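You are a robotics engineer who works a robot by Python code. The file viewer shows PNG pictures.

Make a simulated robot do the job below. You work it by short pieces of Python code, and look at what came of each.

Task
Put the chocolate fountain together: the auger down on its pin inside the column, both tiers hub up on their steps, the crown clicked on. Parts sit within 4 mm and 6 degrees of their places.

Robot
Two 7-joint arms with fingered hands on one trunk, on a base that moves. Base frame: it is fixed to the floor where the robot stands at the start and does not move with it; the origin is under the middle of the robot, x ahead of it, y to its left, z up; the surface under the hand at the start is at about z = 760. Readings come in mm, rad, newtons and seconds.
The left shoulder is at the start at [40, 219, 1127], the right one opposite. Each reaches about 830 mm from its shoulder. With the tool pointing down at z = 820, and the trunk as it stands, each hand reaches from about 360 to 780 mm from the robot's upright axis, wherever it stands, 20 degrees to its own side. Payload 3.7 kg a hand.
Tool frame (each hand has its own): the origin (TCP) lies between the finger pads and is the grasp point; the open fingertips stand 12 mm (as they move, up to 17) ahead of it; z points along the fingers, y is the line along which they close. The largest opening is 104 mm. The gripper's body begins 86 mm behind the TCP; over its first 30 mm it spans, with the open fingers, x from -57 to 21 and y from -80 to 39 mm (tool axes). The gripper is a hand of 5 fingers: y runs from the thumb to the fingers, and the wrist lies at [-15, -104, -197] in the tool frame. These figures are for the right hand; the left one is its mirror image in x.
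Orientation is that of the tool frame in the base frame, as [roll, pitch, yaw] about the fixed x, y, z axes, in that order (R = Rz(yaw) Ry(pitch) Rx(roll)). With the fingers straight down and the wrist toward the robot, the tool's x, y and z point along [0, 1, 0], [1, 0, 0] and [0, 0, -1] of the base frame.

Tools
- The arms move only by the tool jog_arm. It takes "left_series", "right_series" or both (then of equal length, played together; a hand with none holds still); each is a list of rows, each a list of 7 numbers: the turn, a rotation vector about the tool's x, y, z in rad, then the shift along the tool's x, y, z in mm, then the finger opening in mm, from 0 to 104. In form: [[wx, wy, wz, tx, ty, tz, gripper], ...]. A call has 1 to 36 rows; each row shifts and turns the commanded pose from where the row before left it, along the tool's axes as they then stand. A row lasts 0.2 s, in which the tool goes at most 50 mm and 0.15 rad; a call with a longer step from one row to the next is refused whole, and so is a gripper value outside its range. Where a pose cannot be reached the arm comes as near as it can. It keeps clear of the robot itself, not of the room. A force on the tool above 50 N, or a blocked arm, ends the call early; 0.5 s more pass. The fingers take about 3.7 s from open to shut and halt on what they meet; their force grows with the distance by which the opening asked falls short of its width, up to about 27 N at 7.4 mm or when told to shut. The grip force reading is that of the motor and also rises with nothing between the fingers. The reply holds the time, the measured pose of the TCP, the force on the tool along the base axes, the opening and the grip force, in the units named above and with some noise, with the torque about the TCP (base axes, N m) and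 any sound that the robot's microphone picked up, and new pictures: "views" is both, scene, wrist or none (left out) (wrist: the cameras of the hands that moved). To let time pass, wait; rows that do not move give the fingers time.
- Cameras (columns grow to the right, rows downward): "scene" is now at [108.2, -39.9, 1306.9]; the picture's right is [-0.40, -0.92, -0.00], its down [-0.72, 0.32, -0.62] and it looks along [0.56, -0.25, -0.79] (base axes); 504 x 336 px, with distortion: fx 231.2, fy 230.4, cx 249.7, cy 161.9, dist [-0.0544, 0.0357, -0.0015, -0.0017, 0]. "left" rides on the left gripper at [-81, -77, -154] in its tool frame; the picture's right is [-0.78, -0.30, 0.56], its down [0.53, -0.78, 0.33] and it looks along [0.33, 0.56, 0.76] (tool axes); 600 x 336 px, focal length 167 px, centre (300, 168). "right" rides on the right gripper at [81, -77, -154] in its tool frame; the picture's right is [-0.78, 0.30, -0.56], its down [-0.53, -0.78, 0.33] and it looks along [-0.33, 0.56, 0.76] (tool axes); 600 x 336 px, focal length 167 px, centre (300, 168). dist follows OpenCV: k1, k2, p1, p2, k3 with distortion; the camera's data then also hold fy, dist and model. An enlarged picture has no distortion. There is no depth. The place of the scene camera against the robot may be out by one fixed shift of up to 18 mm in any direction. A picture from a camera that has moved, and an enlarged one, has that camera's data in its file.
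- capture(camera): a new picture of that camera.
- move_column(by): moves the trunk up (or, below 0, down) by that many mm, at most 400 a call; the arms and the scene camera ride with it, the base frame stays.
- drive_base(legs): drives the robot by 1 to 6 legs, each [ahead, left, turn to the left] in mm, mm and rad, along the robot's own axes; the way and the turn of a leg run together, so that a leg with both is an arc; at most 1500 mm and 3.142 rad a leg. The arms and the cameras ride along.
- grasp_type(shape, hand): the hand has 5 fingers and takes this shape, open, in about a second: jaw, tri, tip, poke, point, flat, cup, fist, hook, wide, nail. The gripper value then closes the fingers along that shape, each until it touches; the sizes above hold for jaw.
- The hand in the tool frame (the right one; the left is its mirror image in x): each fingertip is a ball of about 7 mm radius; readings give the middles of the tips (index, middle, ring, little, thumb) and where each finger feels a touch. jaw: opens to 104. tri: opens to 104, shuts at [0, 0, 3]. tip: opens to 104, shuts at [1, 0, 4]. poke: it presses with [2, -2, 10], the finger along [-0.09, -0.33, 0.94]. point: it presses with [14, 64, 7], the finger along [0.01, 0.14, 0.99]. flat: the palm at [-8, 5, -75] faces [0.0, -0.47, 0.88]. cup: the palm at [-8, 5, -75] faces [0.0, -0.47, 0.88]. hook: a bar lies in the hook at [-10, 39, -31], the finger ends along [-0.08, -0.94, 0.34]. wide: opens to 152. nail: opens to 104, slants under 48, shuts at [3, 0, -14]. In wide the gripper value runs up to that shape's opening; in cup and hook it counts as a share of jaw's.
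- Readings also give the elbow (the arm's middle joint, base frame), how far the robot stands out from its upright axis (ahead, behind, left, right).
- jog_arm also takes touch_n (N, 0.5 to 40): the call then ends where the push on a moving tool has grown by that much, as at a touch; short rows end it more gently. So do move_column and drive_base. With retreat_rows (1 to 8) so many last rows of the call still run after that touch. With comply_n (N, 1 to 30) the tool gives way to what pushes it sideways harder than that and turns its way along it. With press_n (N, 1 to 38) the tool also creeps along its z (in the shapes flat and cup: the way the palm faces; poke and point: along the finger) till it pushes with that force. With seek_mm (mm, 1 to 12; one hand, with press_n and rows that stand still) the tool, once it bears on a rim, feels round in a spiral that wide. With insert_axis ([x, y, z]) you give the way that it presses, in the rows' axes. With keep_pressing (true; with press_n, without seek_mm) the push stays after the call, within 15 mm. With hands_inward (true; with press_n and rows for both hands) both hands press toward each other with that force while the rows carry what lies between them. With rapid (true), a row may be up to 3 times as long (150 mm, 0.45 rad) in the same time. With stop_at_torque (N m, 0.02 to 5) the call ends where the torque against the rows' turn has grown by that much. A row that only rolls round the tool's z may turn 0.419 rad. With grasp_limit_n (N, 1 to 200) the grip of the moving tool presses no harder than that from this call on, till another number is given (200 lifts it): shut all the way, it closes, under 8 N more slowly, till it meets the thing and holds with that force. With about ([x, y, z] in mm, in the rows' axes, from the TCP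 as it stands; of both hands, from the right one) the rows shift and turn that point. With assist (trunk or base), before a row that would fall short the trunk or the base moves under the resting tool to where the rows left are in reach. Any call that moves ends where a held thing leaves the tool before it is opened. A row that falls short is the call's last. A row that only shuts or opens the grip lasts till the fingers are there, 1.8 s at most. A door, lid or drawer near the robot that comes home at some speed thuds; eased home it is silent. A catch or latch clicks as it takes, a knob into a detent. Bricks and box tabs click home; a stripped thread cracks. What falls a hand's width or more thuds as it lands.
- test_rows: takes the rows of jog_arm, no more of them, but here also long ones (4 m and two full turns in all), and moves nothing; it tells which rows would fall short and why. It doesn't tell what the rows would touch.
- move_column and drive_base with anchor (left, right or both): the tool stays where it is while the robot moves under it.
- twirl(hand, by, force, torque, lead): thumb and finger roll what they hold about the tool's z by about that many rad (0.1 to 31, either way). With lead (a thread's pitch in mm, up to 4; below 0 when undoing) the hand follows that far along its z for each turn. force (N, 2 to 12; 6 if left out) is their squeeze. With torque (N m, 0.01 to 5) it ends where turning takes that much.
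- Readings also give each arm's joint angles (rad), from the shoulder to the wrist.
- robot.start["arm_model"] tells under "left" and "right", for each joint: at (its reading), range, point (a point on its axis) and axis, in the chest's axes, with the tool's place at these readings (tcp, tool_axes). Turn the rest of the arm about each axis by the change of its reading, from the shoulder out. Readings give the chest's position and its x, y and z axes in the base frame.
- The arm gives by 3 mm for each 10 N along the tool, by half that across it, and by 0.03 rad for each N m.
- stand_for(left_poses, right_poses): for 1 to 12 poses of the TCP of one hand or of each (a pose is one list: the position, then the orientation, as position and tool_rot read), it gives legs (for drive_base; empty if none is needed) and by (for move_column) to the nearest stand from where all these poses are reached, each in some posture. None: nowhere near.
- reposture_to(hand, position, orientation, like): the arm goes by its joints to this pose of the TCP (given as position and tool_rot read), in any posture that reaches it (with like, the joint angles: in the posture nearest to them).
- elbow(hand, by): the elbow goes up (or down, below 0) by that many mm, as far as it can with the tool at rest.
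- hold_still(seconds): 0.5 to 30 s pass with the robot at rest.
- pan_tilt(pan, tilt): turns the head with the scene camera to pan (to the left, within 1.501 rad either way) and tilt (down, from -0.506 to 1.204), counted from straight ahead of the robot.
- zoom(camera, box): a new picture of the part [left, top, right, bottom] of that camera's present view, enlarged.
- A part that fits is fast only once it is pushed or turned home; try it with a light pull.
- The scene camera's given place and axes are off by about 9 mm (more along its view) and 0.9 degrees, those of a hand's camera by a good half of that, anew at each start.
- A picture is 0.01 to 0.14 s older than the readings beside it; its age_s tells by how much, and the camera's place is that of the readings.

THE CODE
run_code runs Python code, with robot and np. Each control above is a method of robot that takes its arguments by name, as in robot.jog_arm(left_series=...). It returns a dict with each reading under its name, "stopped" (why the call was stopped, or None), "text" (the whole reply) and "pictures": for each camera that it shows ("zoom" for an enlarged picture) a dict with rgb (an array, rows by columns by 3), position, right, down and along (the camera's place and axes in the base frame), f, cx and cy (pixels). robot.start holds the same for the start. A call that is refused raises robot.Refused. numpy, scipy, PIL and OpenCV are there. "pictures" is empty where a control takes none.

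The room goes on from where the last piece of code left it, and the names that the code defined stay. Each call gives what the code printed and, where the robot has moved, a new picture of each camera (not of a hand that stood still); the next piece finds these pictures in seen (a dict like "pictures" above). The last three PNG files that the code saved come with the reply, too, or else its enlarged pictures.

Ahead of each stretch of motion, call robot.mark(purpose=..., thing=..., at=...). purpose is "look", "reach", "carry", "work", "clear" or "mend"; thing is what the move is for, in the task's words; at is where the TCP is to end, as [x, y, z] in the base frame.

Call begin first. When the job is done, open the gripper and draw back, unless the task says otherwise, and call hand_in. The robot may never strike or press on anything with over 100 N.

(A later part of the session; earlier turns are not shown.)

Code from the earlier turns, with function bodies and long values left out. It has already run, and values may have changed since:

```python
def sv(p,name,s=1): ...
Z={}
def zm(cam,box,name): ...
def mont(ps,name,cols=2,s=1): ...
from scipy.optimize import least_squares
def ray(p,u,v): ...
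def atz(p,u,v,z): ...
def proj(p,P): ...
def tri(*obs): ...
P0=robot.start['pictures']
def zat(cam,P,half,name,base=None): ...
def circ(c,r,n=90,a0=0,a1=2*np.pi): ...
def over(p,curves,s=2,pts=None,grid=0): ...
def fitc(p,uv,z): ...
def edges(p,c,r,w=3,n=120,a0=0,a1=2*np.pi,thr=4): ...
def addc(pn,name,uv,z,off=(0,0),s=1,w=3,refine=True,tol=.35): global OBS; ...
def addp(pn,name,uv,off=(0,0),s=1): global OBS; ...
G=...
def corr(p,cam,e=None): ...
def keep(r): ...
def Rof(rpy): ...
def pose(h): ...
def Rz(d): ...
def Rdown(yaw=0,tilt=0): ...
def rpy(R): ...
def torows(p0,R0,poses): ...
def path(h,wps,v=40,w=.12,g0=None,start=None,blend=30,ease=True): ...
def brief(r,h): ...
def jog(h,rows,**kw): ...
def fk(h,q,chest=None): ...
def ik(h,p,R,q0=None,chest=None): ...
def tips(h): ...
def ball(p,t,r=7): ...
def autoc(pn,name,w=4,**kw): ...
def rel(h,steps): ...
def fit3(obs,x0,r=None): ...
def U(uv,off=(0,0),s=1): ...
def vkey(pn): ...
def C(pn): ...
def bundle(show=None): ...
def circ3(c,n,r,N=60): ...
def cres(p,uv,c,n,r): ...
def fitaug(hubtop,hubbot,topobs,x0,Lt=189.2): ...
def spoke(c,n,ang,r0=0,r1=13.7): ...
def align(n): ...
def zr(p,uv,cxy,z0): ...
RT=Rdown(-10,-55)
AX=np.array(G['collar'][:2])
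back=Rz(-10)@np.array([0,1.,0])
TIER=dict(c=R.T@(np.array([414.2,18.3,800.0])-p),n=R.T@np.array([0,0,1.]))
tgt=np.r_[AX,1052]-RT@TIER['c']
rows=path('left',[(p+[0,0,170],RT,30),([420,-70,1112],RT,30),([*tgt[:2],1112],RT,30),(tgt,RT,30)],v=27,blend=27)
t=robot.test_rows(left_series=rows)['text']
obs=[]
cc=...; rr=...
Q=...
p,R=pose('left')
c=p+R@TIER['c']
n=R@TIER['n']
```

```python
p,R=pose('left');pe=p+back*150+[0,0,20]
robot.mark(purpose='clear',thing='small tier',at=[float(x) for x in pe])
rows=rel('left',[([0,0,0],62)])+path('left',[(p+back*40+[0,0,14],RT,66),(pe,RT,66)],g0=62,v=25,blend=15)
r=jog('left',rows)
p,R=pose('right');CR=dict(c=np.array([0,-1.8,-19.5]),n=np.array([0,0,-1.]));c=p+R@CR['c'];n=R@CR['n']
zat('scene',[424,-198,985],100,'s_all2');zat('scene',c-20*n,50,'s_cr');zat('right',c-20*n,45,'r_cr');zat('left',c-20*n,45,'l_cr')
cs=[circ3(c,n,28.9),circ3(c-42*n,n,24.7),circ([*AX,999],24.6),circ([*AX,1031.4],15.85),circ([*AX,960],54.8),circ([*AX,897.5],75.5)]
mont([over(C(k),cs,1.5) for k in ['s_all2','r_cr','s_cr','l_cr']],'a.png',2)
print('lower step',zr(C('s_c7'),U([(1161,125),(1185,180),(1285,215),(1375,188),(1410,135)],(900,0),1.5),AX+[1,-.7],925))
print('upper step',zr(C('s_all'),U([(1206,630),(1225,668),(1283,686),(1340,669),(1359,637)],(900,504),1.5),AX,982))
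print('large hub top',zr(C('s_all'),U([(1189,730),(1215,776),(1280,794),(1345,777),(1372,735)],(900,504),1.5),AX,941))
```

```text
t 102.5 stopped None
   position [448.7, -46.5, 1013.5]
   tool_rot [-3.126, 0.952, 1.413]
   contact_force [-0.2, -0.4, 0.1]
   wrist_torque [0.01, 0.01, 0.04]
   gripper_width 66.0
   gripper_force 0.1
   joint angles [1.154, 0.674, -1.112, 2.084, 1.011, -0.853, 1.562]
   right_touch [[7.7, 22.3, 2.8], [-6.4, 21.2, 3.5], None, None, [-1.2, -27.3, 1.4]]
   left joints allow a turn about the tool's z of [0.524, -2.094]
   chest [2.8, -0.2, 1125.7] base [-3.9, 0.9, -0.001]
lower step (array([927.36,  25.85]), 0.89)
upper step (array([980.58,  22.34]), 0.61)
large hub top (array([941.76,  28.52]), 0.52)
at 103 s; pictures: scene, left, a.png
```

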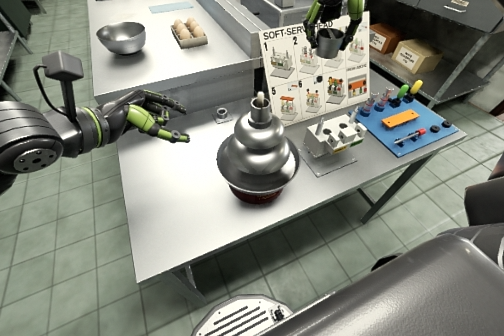

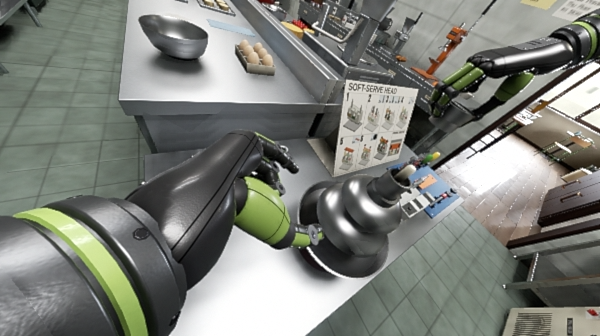

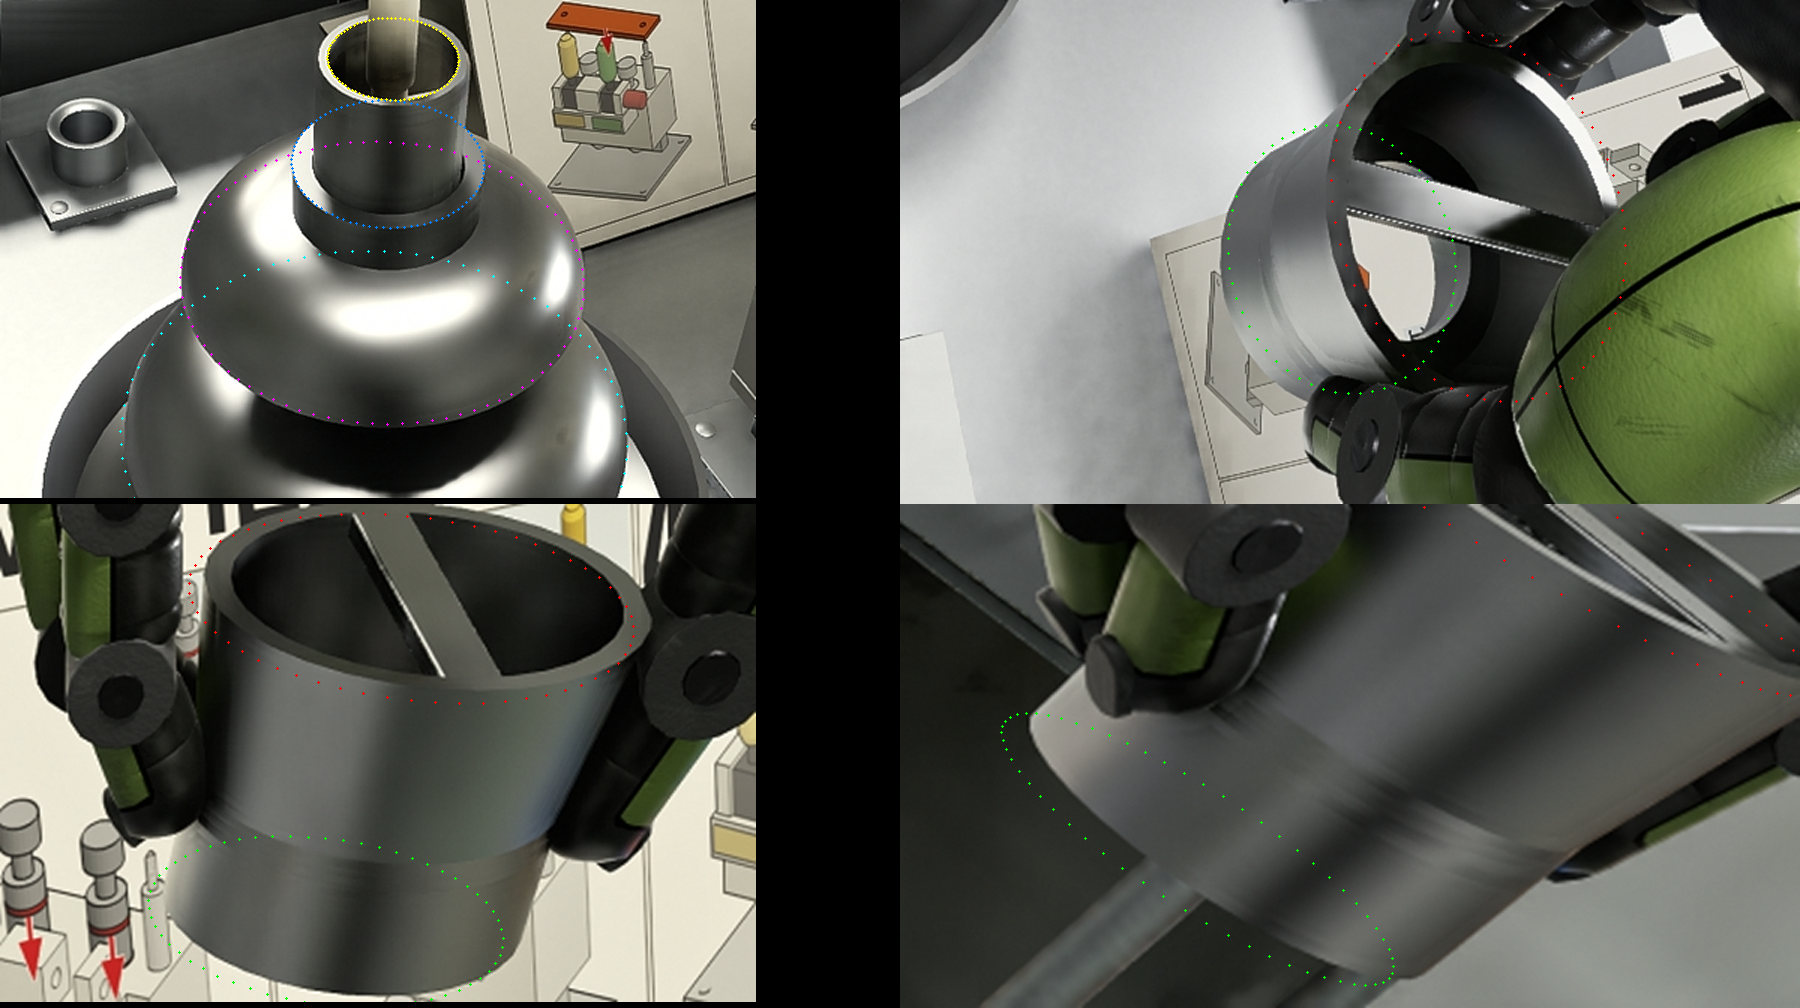

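```python
L=[]
for k,nm in [('s_near','near_in'),('r_near2','near_in'),('s_far','far_in'),('r_far4','far_in')]:
    g=G[nm];L.append(over(C(k),[circ([g[0],g[1],g[2]-d],g[3],70) for d in (0,14,18)],1.5))
mont(L,'a.png',2)
mont([over(C('s_c1'),[circ([*G['col'][:2],G['col'][2]-d],rr,60) for d,rr in ((0,15.85),(48,18.7),(52,18.7),(104,22.2),(108,22.2))],3)],'b.png',1)
print(G['col'],G['far_in'],G['near_in'])
def fitcr(top,bot,x0):
    def f(x):
        n=np.array([x[3],x[4],1.]);n/=np.linalg.norm(n)
        return np.concatenate([cres(p,uv,x[:3],n,25.3) for p,uv in top]+[cres(p,uv,x[:3]-x[5]*n,n,24.7) for p,uv in bot])
    s=least_squares(f,x0);x=s.x;n=np.array([x[3],x[4],1.]);n/=np.linalg.norm(n);print(x[:3],np.round(n,3).tolist(),x[5],x[:3]-x[5]*n,np.abs(s.fun).max());return x[:3],n,x[5]
c,n,ch=fitcr([(C('s_cr'),U([(231,577),(623,618),(445,677),(545,669),(310,642),(300,524),(520,534)],(0,504),1.5)),(C('r_cr'),U([(1353,157),(1380,93),(1445,63),(1530,100),(1594,207),(1348,215),(1380,315)],(900,0),1.5))],
 [(C('s_cr'),U([(168,905),(250,968),(390,996),(480,984)],(0,504),1.5)),(C('r_cr'),U([(1220,260),(1240,180),(1245,345),(1300,400)],(900,0),1.5))],[*c,0,0,42])
print(R.T@(c-p),R.T@n)
```

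```text
[ 502.54 -549.38  951.18   17.88] [631.47  33.61 805.33  23.08] [414.14  18.14 800.02  19.57]
[ 485.16 -386.5  1106.82] [0.018, -0.003, 1.0] 41.637925909923275 [ 484.41 -386.37 1065.19] 2.1046952528897975
[  1.16  -4.79 -21.52] [-0.01  0.01 -1.  ]
at 103 s; pictures: a.png, b.png
```

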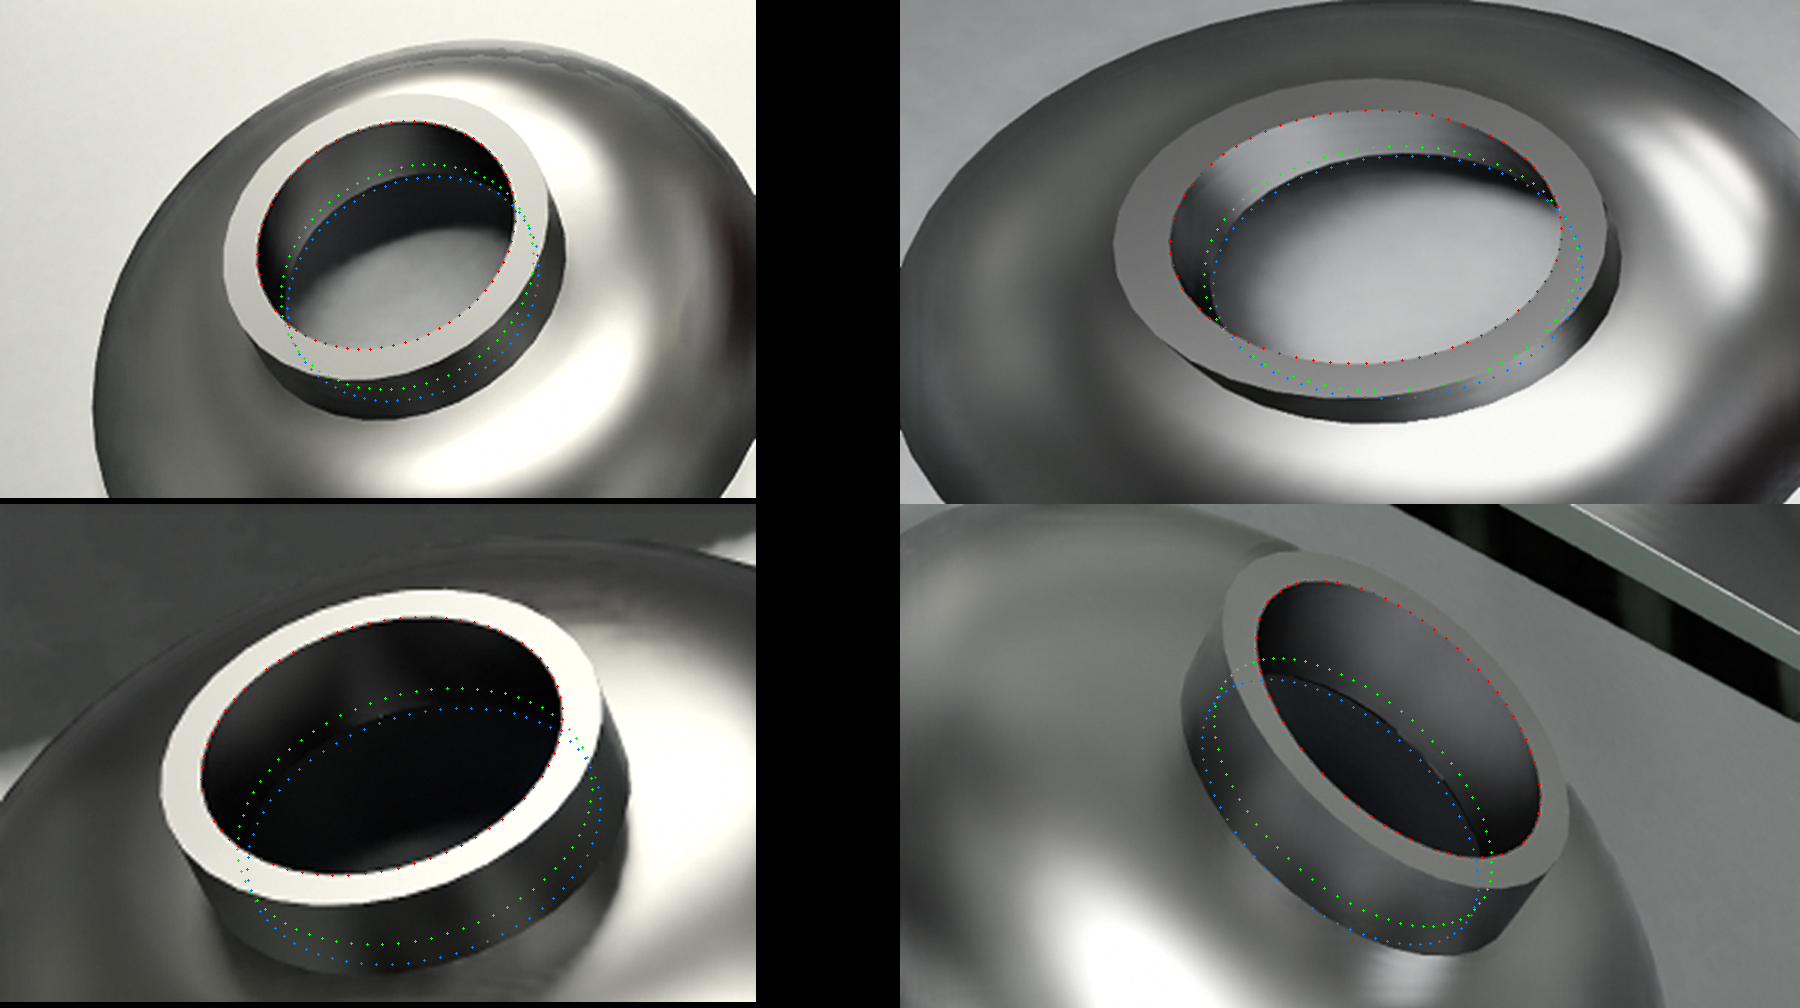

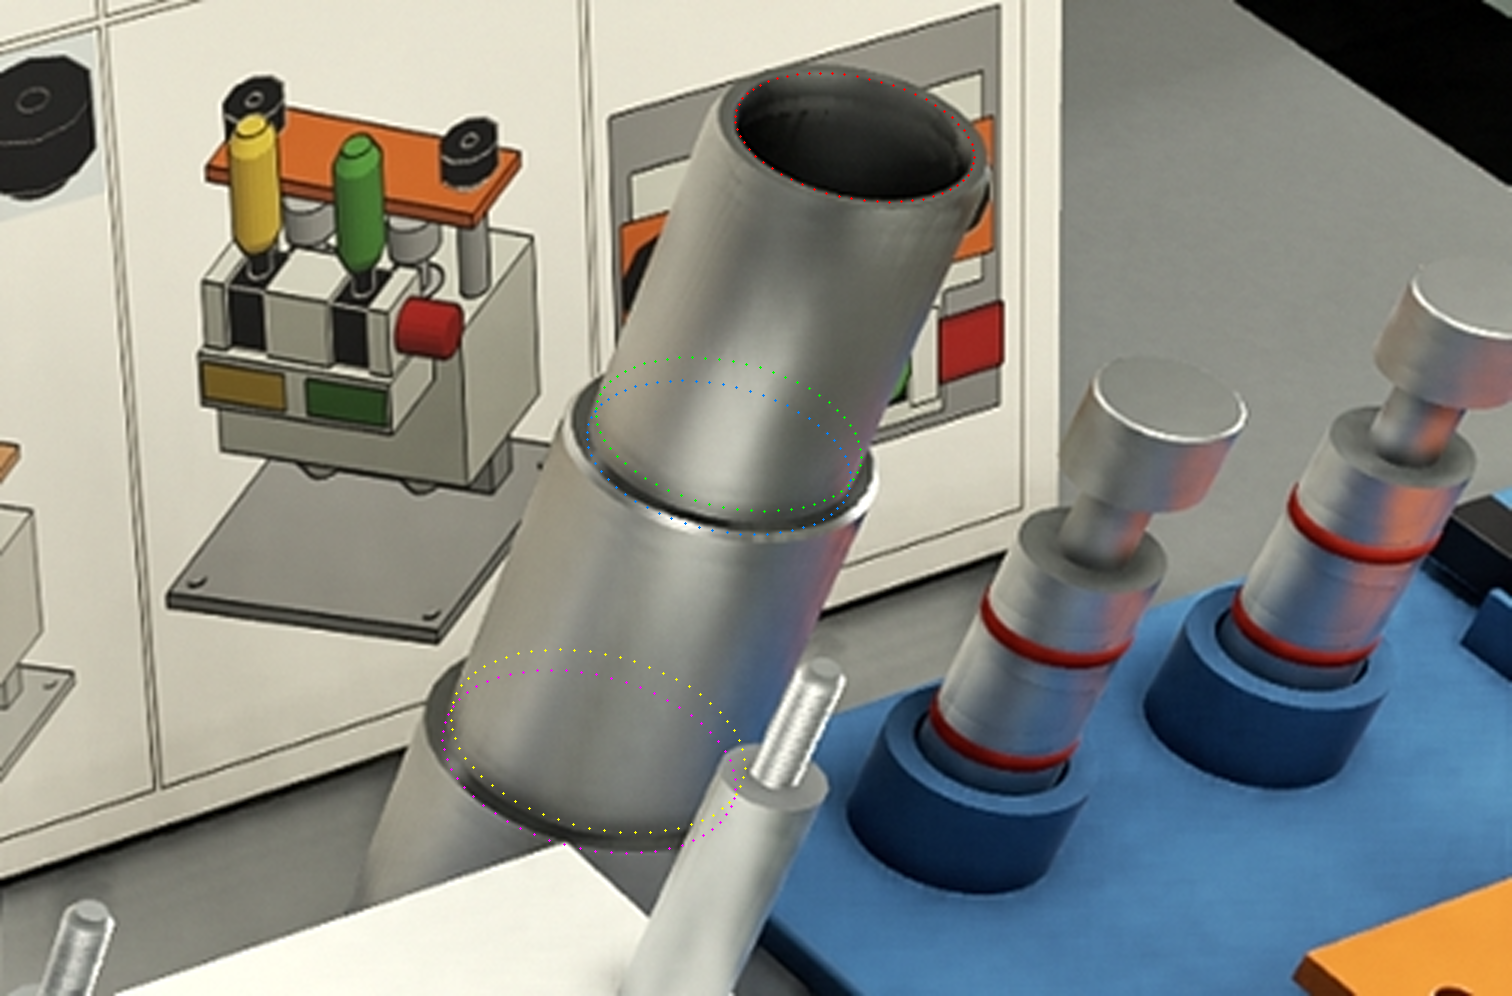

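```python
CR=dict(c=np.array([.7,-4.0,-21.2]),n=np.array([0,0,-1.]))
RC=Rdown(50);tgt=np.r_[AX,1039+42]-RC@CR['c'];print(tgt)
robot.mark(purpose='carry',thing='crown',at=[float(tgt[0]),float(tgt[1]),1037])
rows=path('right',[([460,-290,1100],RC,30),([*tgt[:2],1100],RC,30),(tgt,RC,30)],v=26,blend=18)
t=robot.test_rows(right_series=rows+rel('right',[([0,0,-25],30)]))['text'];print(len(rows),t)
if t.startswith('every'): r=jog('right',rows,grasp_limit_n=22)
p,R=pose('right');c=p+R@CR['c'];n=R@CR['n'];print(c,n,r['right_fingertips'])
zat('scene',[*AX,1052],52,'s_cr');zat('right',[*AX,1055],45,'r_cr');zat('left',[*AX,1045],48,'l_cr')
cs=[circ3(c,n,25.3),circ3(c-42*n,n,24.7),circ([*AX,999],24.6),circ([*AX,1031.4],17.9)]
mont([over(C(k),cs,1.5) for k in ['s_cr','r_cr','l_cr']],'a.png',2)
```

```text
[ 427.04 -195.29 1059.8 ]
12 every row is in reach
right fingertips at the last pose, as now bent (base frame): [[437.0, -170.0, 1030.0], [449.0, -181.0, 1030.0], [443.0, -214.0, 1100.0], [451.0, -224.0, 1105.0], [407.0, -221.0, 1031.0]]
t 105.5 stopped None
   position [425.7, -195.3, 1058.9]
   tool_rot [-3.141, -0.001, 2.444]
   contact_force [-0.3, 0.3, -0.8]
   wrist_torque [-0.03, 0.02, 0.01]
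   gripper_width 39.3
   gripper_force 22.5
   joint angles [1.869, 1.134, -1.478, 2.021, 1.81, -1.194, 0.063]
   right_touch [[6.9, 21.6, 3.4], [-5.9, 20.7, 2.7], None, None, [0.3, -27.0, 2.0]]
   right joints allow a turn about the tool's z of [3.142, -2.967]
   chest [1.7, -2.3, 1128.2] base [-3.9, 0.9, -0.001]
[ 422.62 -197.92 1080.1 ] [ 0. -0.  1.] [[9.0, 25.7, 4.2], [-8.9, 24.8, 4.2], [-25.4, -4.1, -66.0], [-37.2, -6.2, -71.0], [0.9, -31.1, 3.7]]
at 106 s; pictures: scene, right, a.png
```

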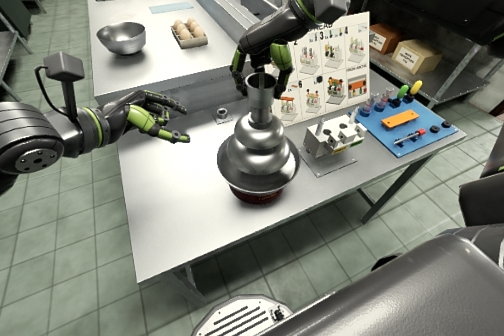

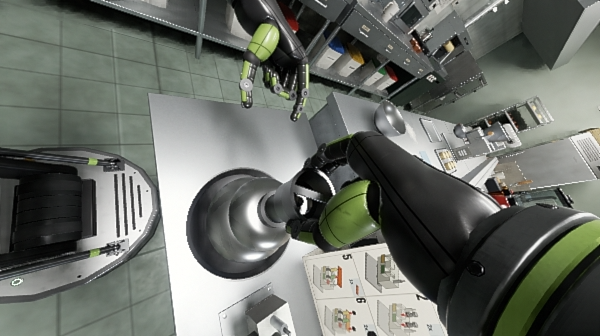

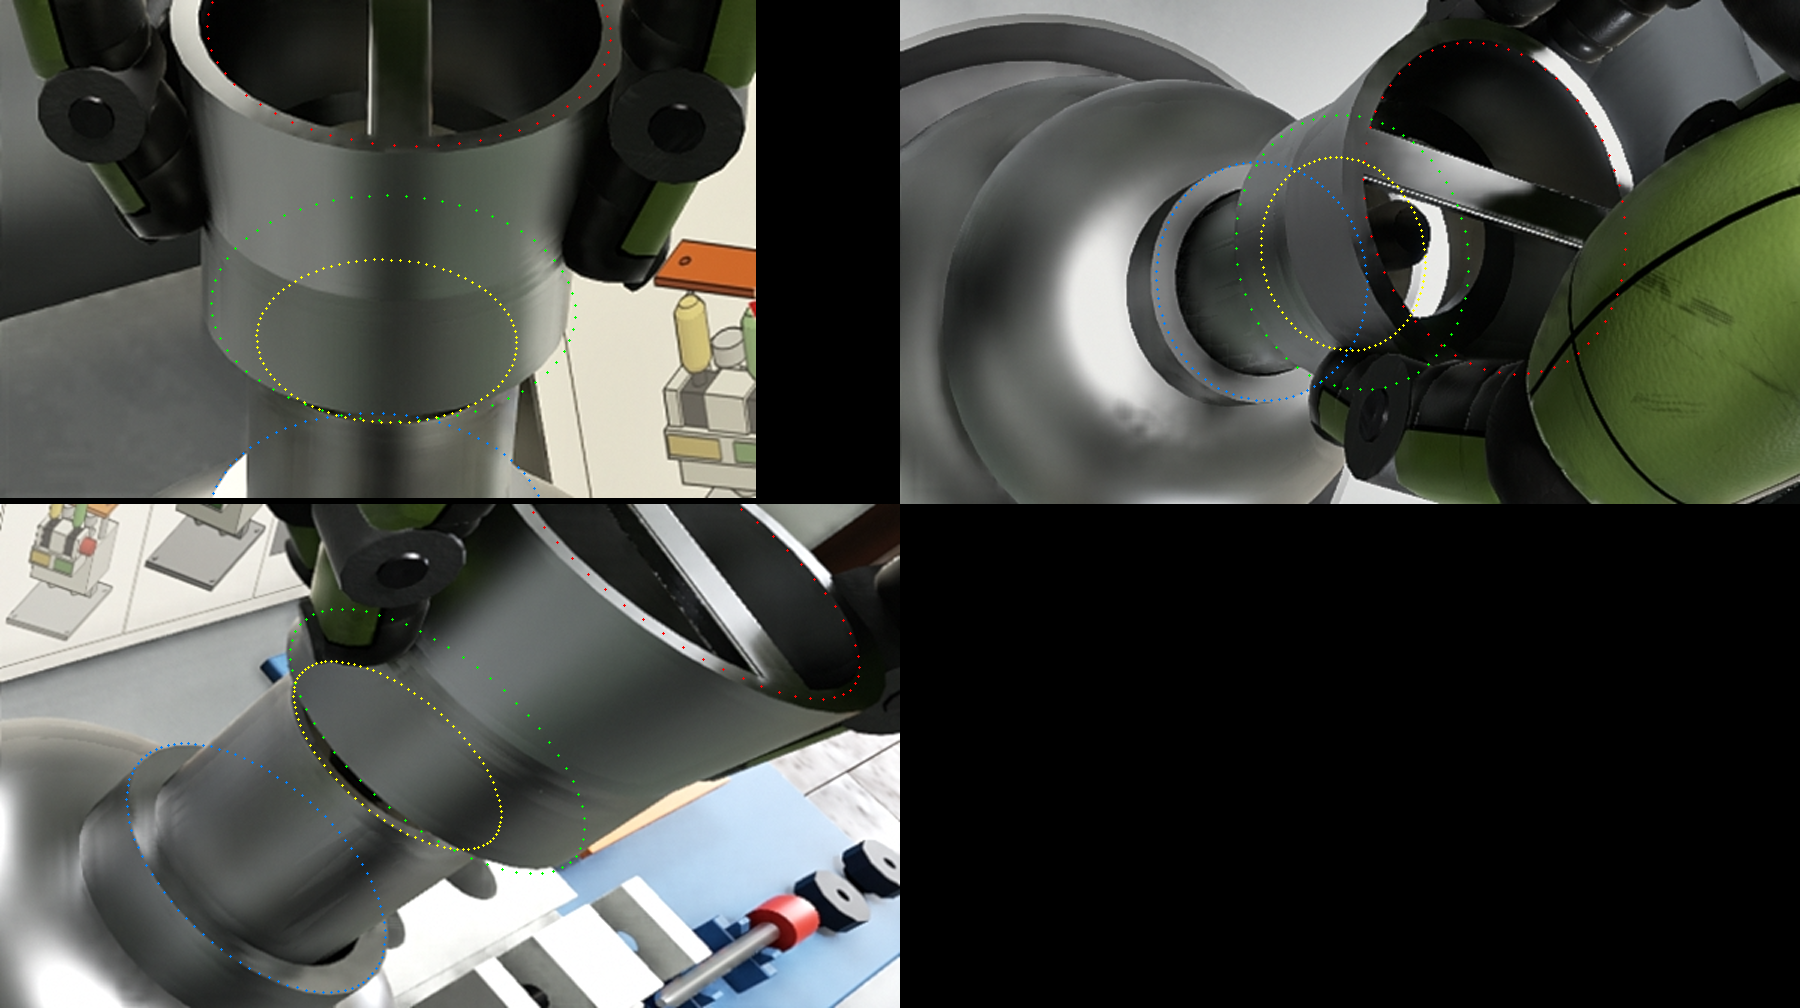

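```python
robot.mark(purpose='work',thing='crown',at=[426,-195.5,1036])
r=jog('right',rel('right',[([0,-.3,-4],30)]*2+[([0,0,-3],30)]*3+[([0,0,-1.5],30)]*8),touch_n=18)
print([l for l in r['text'].split('\n') if 'sound' in l or 'click' in l])
p,R=pose('right');c=p+R@CR['c'];n=R@CR['n'];print(c,n,r['right_fingertips'])
zat('scene',[*AX,1038],52,'s_cr');zat('right',[*AX,1040],45,'r_cr');zat('left',[*AX,1030],48,'l_cr')
cs=[circ3(c,n,25.3),circ3(c-42*n,n,24.7),circ([*AX,999],24.6),circ([*AX,1031.4],17.9)]
mont([over(C(k),cs,1.5) for k in ['s_cr','r_cr','l_cr']],'a.png',2)
```

```text
t 108.4 stopped None
   position [425.7, -195.2, 1036.9]
   tool_rot [3.138, 0.004, 2.44]
   contact_force [0.4, -1.2, 11.0]
   wrist_torque [-0.05, 0.05, 0.02]
   gripper_width 38.8
   gripper_force 22.3
   joint angles [1.817, 1.152, -1.492, 2.051, 1.761, -1.141, 0.061]
   right_touch [[5.5, 21.9, 3.9], [-6.8, 21.6, 2.9], None, None, [-0.9, -27.4, 3.3]]
   right joints allow a turn about the tool's z of [3.142, -2.967]
   heard snap
   chest [0.2, -0.7, 1128.6] base [-3.9, 0.9, -0.001]
[]
[ 422.47 -197.81 1058.08] [-0.01 -0.    1.  ] [[8.6, 26.0, 3.8], [-8.9, 25.9, 2.5], [-25.4, -4.1, -66.0], [-37.2, -6.2, -71.0], [0.0, -31.0, 3.2]]
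at 108 s; pictures: scene, right, a.png
```

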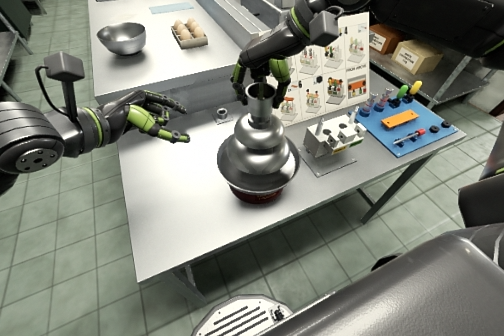

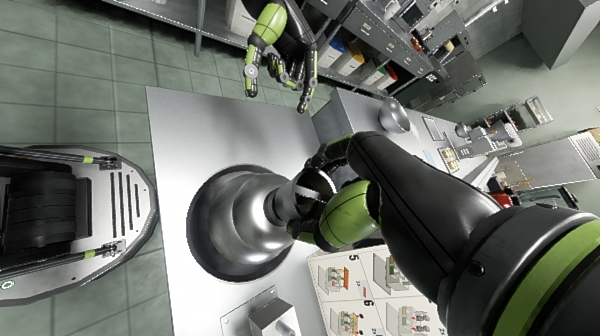

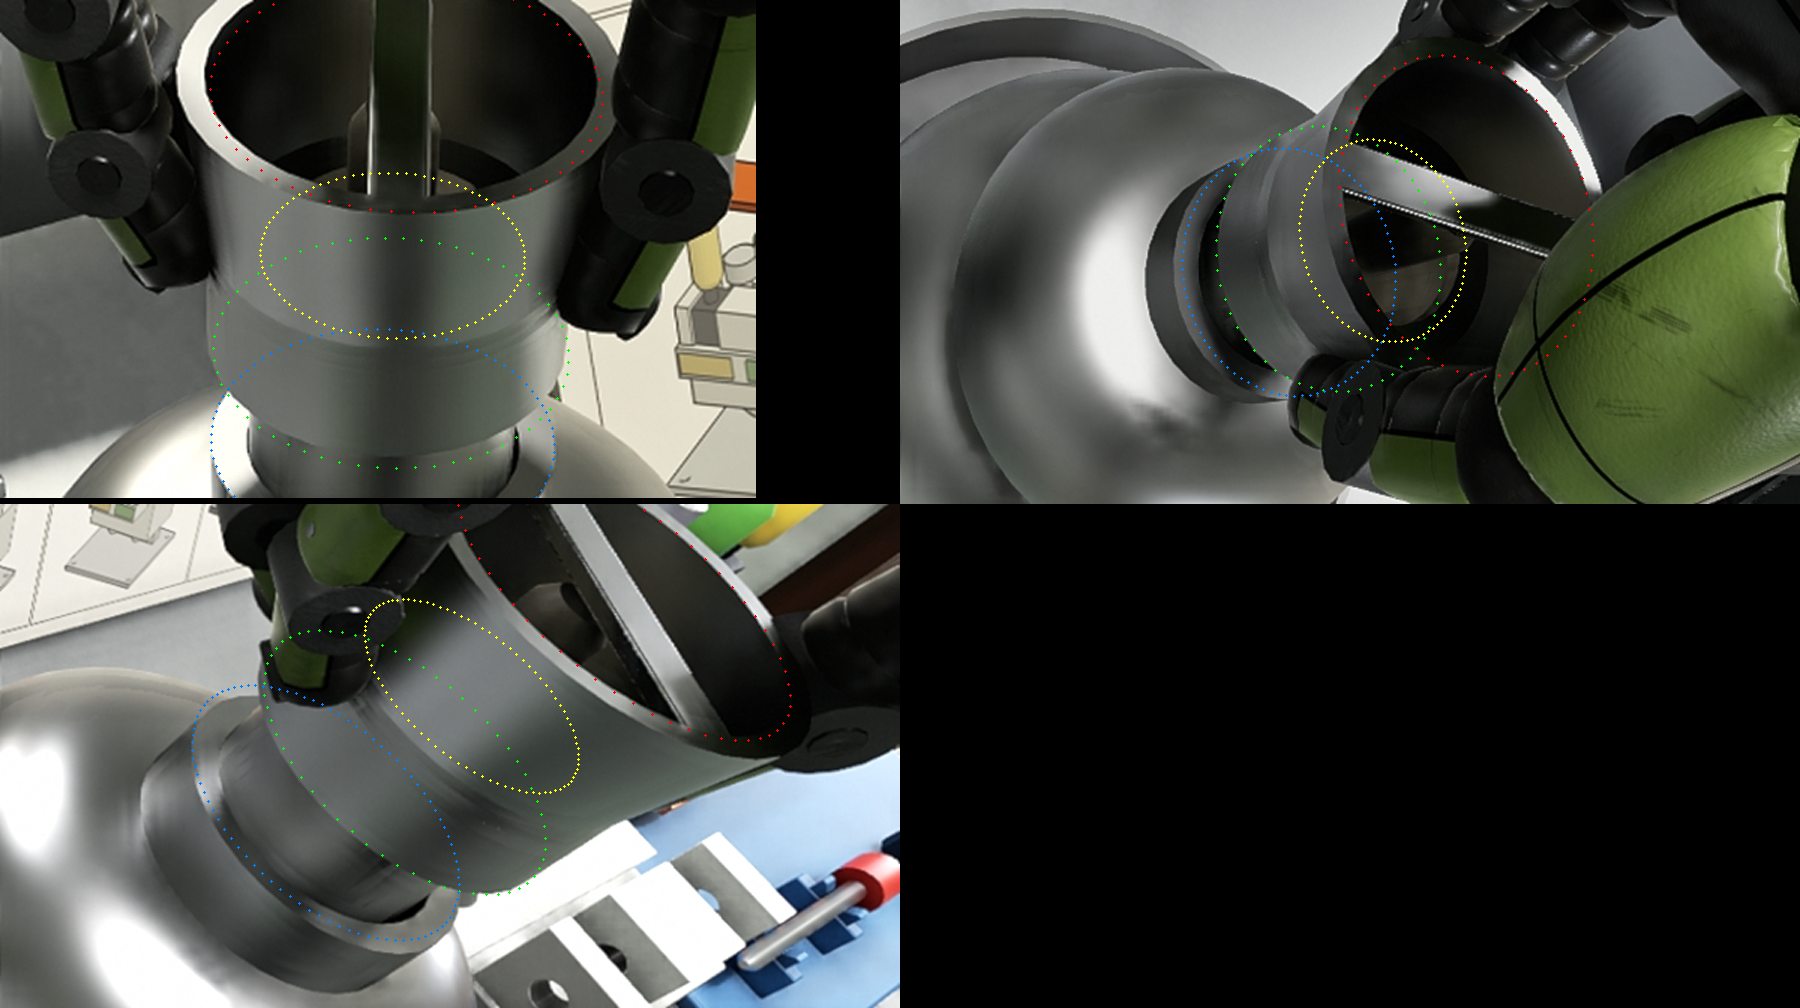

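```python
robot.mark(purpose='work',thing='crown',at=[425.7,-195.2,1038])
Z['s_cr0']=Z['s_cr'];Z['l_cr0']=Z['l_cr']
r=jog('right',rel('right',[([0,0,2.5],30)]*2+[([0,0,1.6],30)]*2+[([0,0,0],30)]*3))
zat('scene',[*AX,1038],52,'s_cr');zat('left',[*AX,1030],48,'l_cr')
mont([over(C(k),cs,1.5) for k in ['s_cr0','l_cr0','s_cr','l_cr']],'a.png',2)
```

```text
t 109.9 stopped None
   position [426.4, -195.3, 1037.0]
   tool_rot [3.139, -0.002, 2.441]
   contact_force [-0.6, -0.3, -4.2]
   wrist_torque [0.03, -0.05, -0.03]
   gripper_width 39.0
   gripper_force 21.9
   joint angles [1.82, 1.152, -1.487, 2.051, 1.768, -1.15, 0.063]
   left_mean force [0.06, -0.14, 0.34]
   right_mean force [0.26, -0.01, -5.31]
   right_touch [[7.0, 21.3, 2.7], [-7.0, 20.7, 3.1], None, None, [0.2, -25.5, 3.4]]
   right joints allow a turn about the tool's z of [3.142, -2.967]
   chest [2.3, -2.6, 1127.2] base [-3.9, 0.9, -0.001]
at 110 s; pictures: scene, a.png
```

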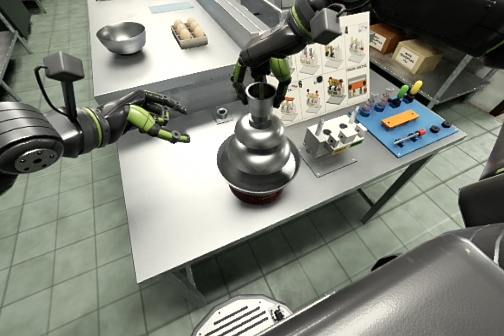

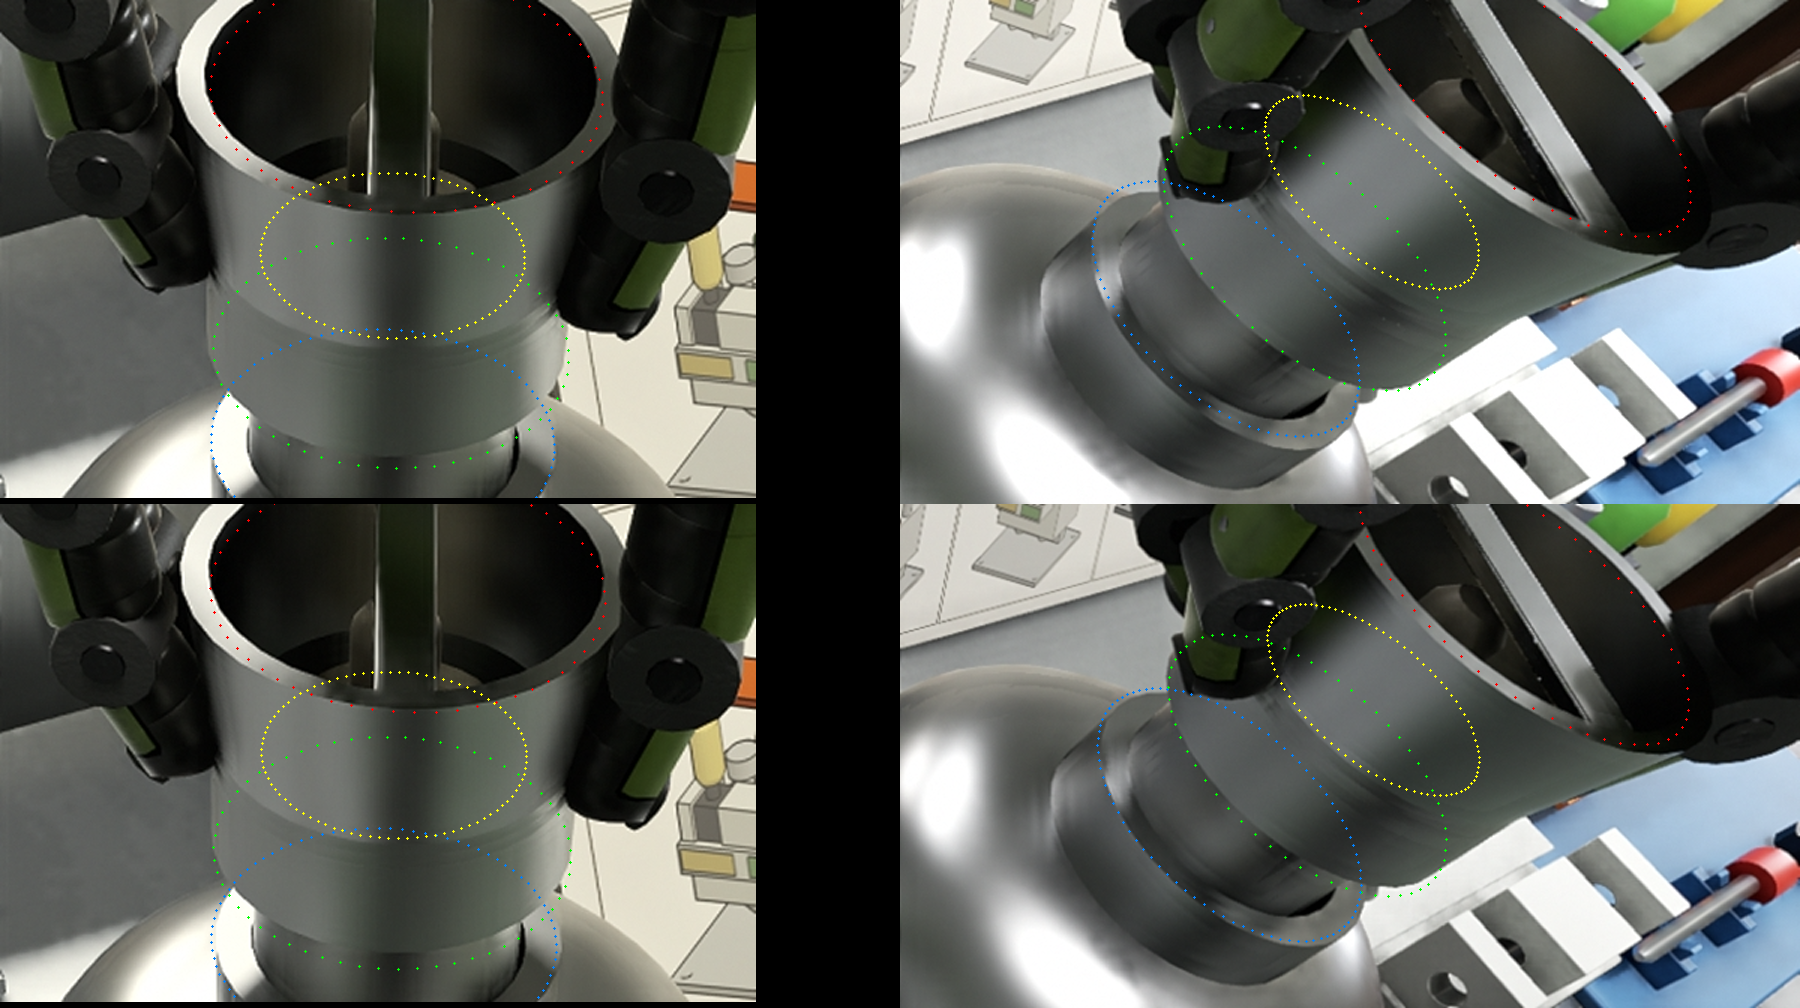

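```python
robot.mark(purpose='clear',thing='crown',at=[420,-340,1135])
r=jog('right',rel('right',[([0,0,-3.4],30),([0,0,0],30),([0,0,0],78)]))
p,R=pose('right');pl,Rl=pose('left')
rr=path('right',[(p+[0,0,70],RC,78),([420,-340,1135],Rdown(40),78)],v=26,blend=22)
N=len(rr);s=(1-np.cos(np.linspace(0,np.pi,N+1)))[1:]/2
rl=torows(pl,Rl,[(pl+k*np.array([15,90,20.]),Rl,66) for k in s])
t=robot.test_rows(right_series=rr,left_series=rl)['text'];print(t)
if t.startswith('every'):
    r=keep(robot.jog_arm(right_series=rr,left_series=rl));brief(r,'right');brief(r,'left')
zat('scene',[*AX,950],170,'s_e1');zat('scene',[*AX,1035],60,'s_e2');zat('right',[*AX,990],85,'r_e');zat('left',[*AX,965],120,'l_e')
cs=[circ([*AX,1058.5],28.9),circ([*AX,1053.5],4.3,16),circ([*AX,999],24.6),circ([*AX,960],54.8),circ([*AX,898],75.5),circ([*AX,868.5],104.6)]
mont([over(C(k),cs,1.5) for k in ['s_e1','r_e','s_e2','l_e']],'a.png',2)
mont([P0['scene'],robot.capture(camera='scene')['pictures']['scene']],'b.png',2,1.8)
```

```text
t 111.8 stopped None
   position [425.6, -196.3, 1035.2]
   tool_rot [3.141, 0.0, 2.441]
   contact_force [0.3, -0.4, 0.9]
   wrist_torque [0.02, -0.03, 0.03]
   gripper_width 78.2
   gripper_force 0.1
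   joint angles [1.815, 1.154, -1.489, 2.053, 1.765, -1.148, 0.065]
   left_mean force [-0.12, 0.09, 0.07]
   right_mean force [-0.01, -0.03, 0.53]
   right joints allow a turn about the tool's z of [3.142, -2.967]
   chest [1.5, -0.7, 1127.6] base [-3.9, 0.9, -0.001]
every row is in reach
left fingertips at the last pose, as now bent (base frame): [[504.0, 33.0, 1030.0], [469.0, 88.0, 1053.0], [468.0, 103.0, 1044.0], [469.0, 114.0, 1038.0], [424.0, 48.0, 1031.0]]
right fingertips at the last pose, as now bent (base frame): [[451.0, -303.0, 1131.0], [463.0, -317.0, 1131.0], [432.0, -364.0, 1191.0], [439.0, -373.0, 1198.0], [385.0, -370.0, 1132.0]]
t 114.5 stopped None
   position [421.2, -338.9, 1135.4]
   tool_rot [3.141, -0.002, 2.277]
   contact_force [0.1, -0.9, -0.7]
   wrist_torque [-0.01, -0.02, -0.04]
   gripper_width 78.2
   gripper_force 0.0
   joint angles [1.995, 1.319, -1.374, 1.754, 1.93, -1.506, -0.157]
   left joints allow a turn about the tool's z of [3.491, -2.793]
   right joints allow a turn about the tool's z of [2.793, -1.222]
   chest [1.1, -0.6, 1127.7] base [-3.9, 0.9, -0.001]
t 114.5 stopped None
   position [465.5, 42.8, 1033.5]
   tool_rot [-3.126, 0.952, 1.413]
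   contact_force [-1.0, -1.1, -0.4]
   wrist_torque [0.0, 0.01, 0.01]
   gripper_width 66.0
   gripper_force 0.0
   joint angles [1.171, 0.929, -1.049, 2.054, 1.384, -0.766, 1.243]
   left joints allow a turn about the tool's z of [3.491, -2.793]
   right joints allow a turn about the tool's z of [2.793, -1.222]
   chest [1.1, -0.6, 1127.7] base [-3.9, 0.9, -0.001]
at 115 s; pictures: scene, right, left, a.png, b.png
```

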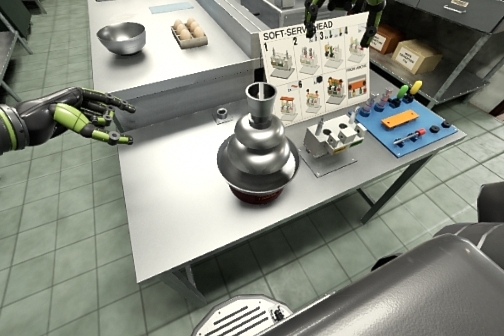

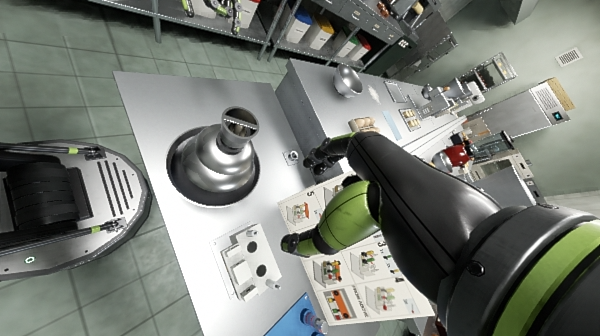

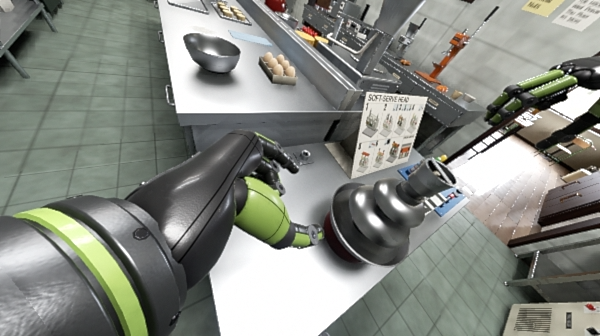

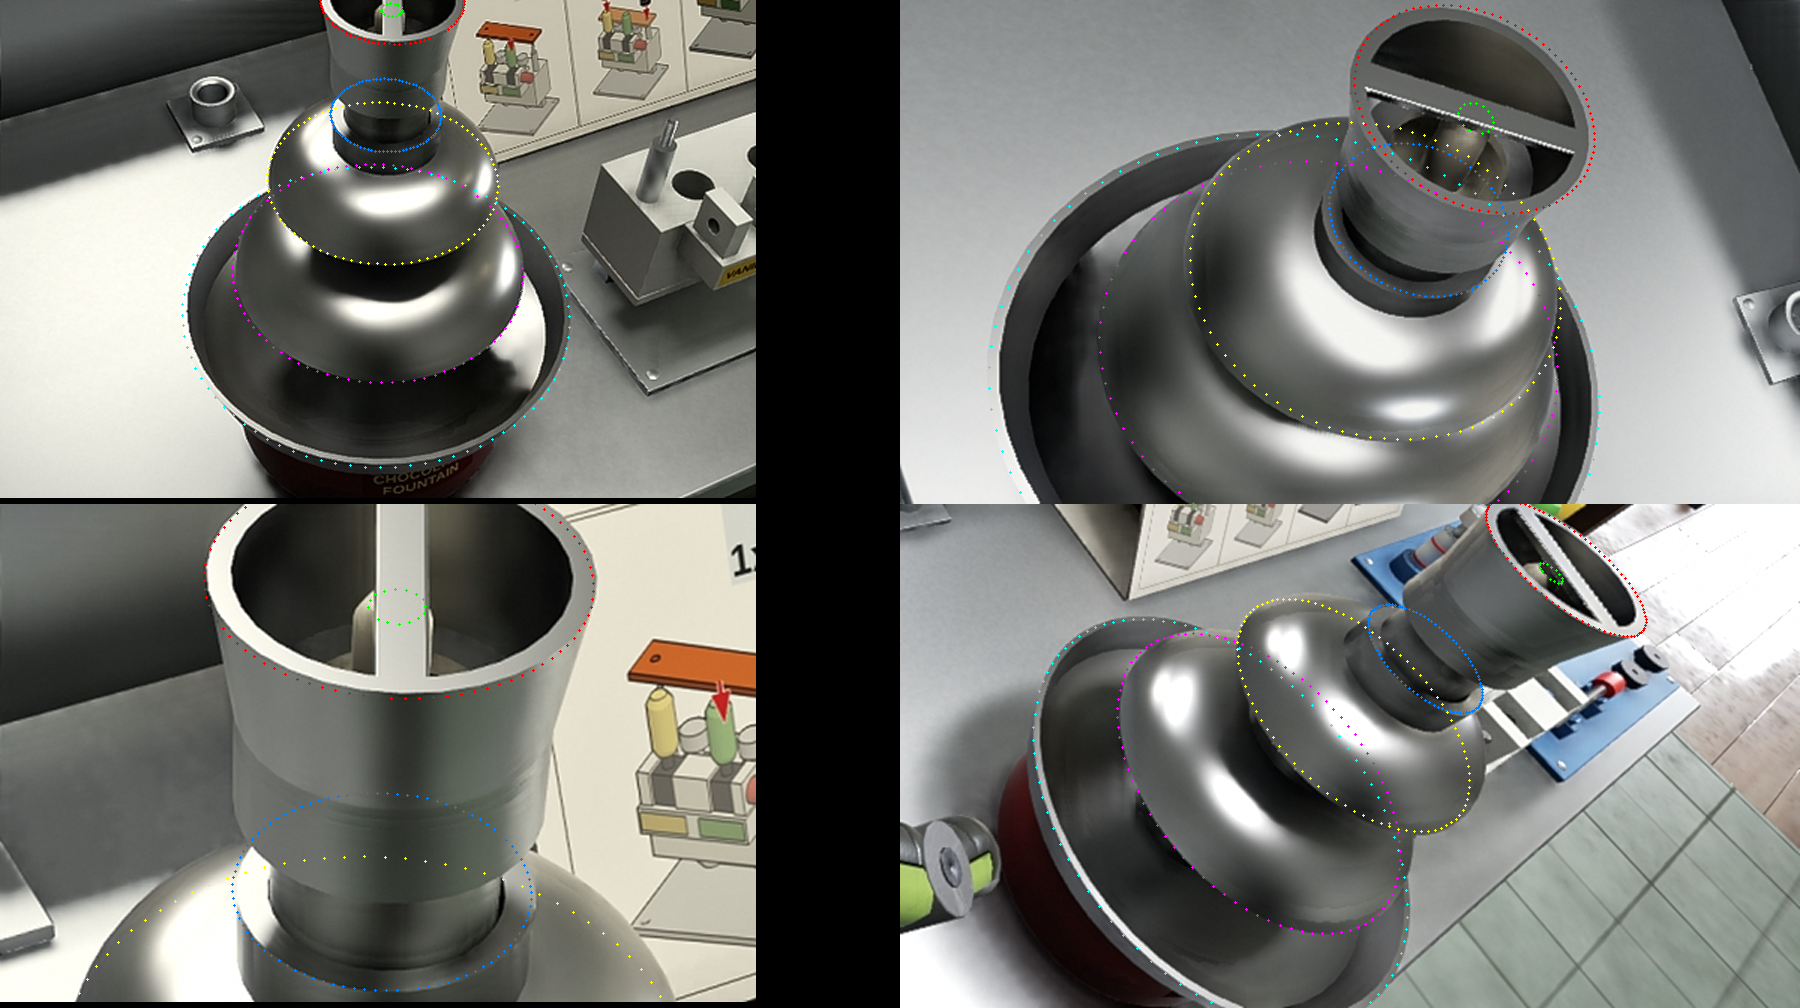

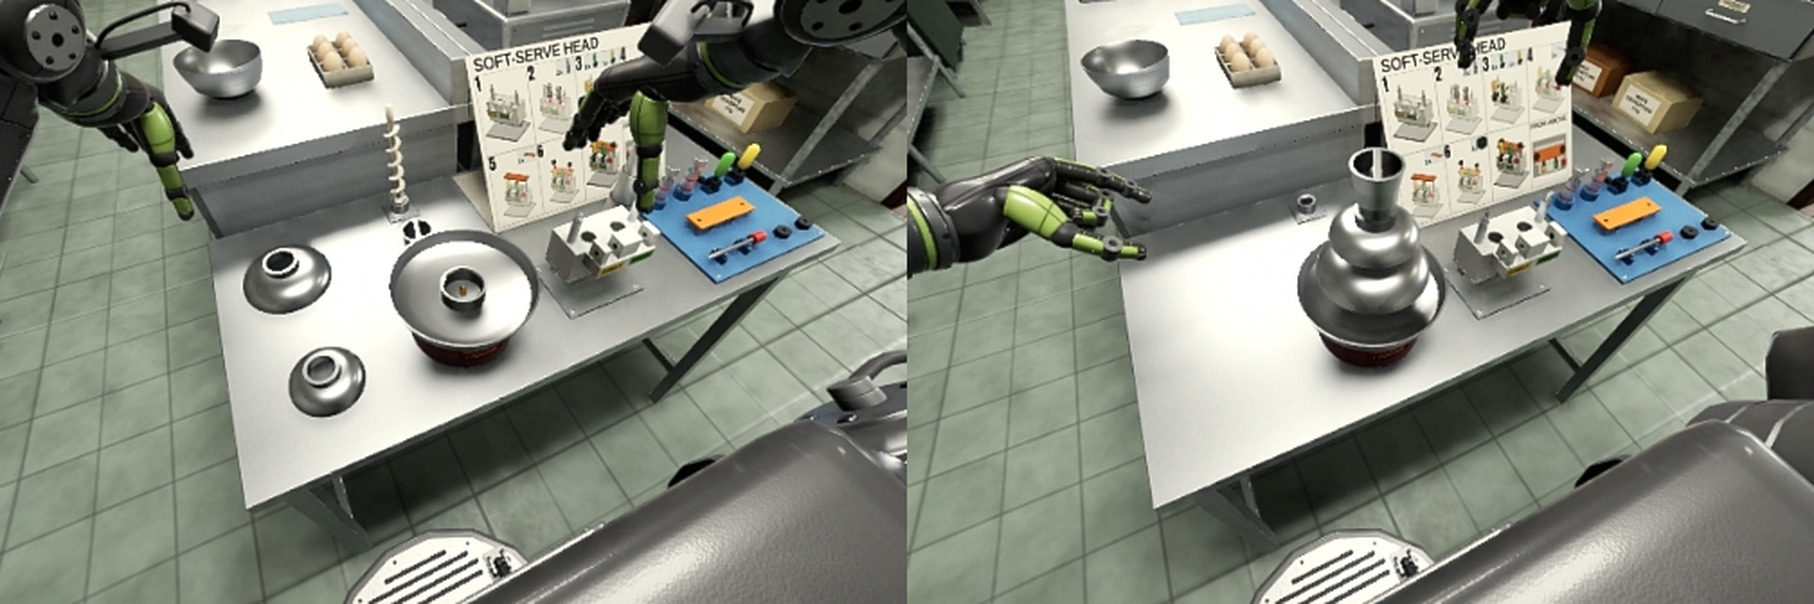

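Request:
hand_in()

```text
Handed in.
```

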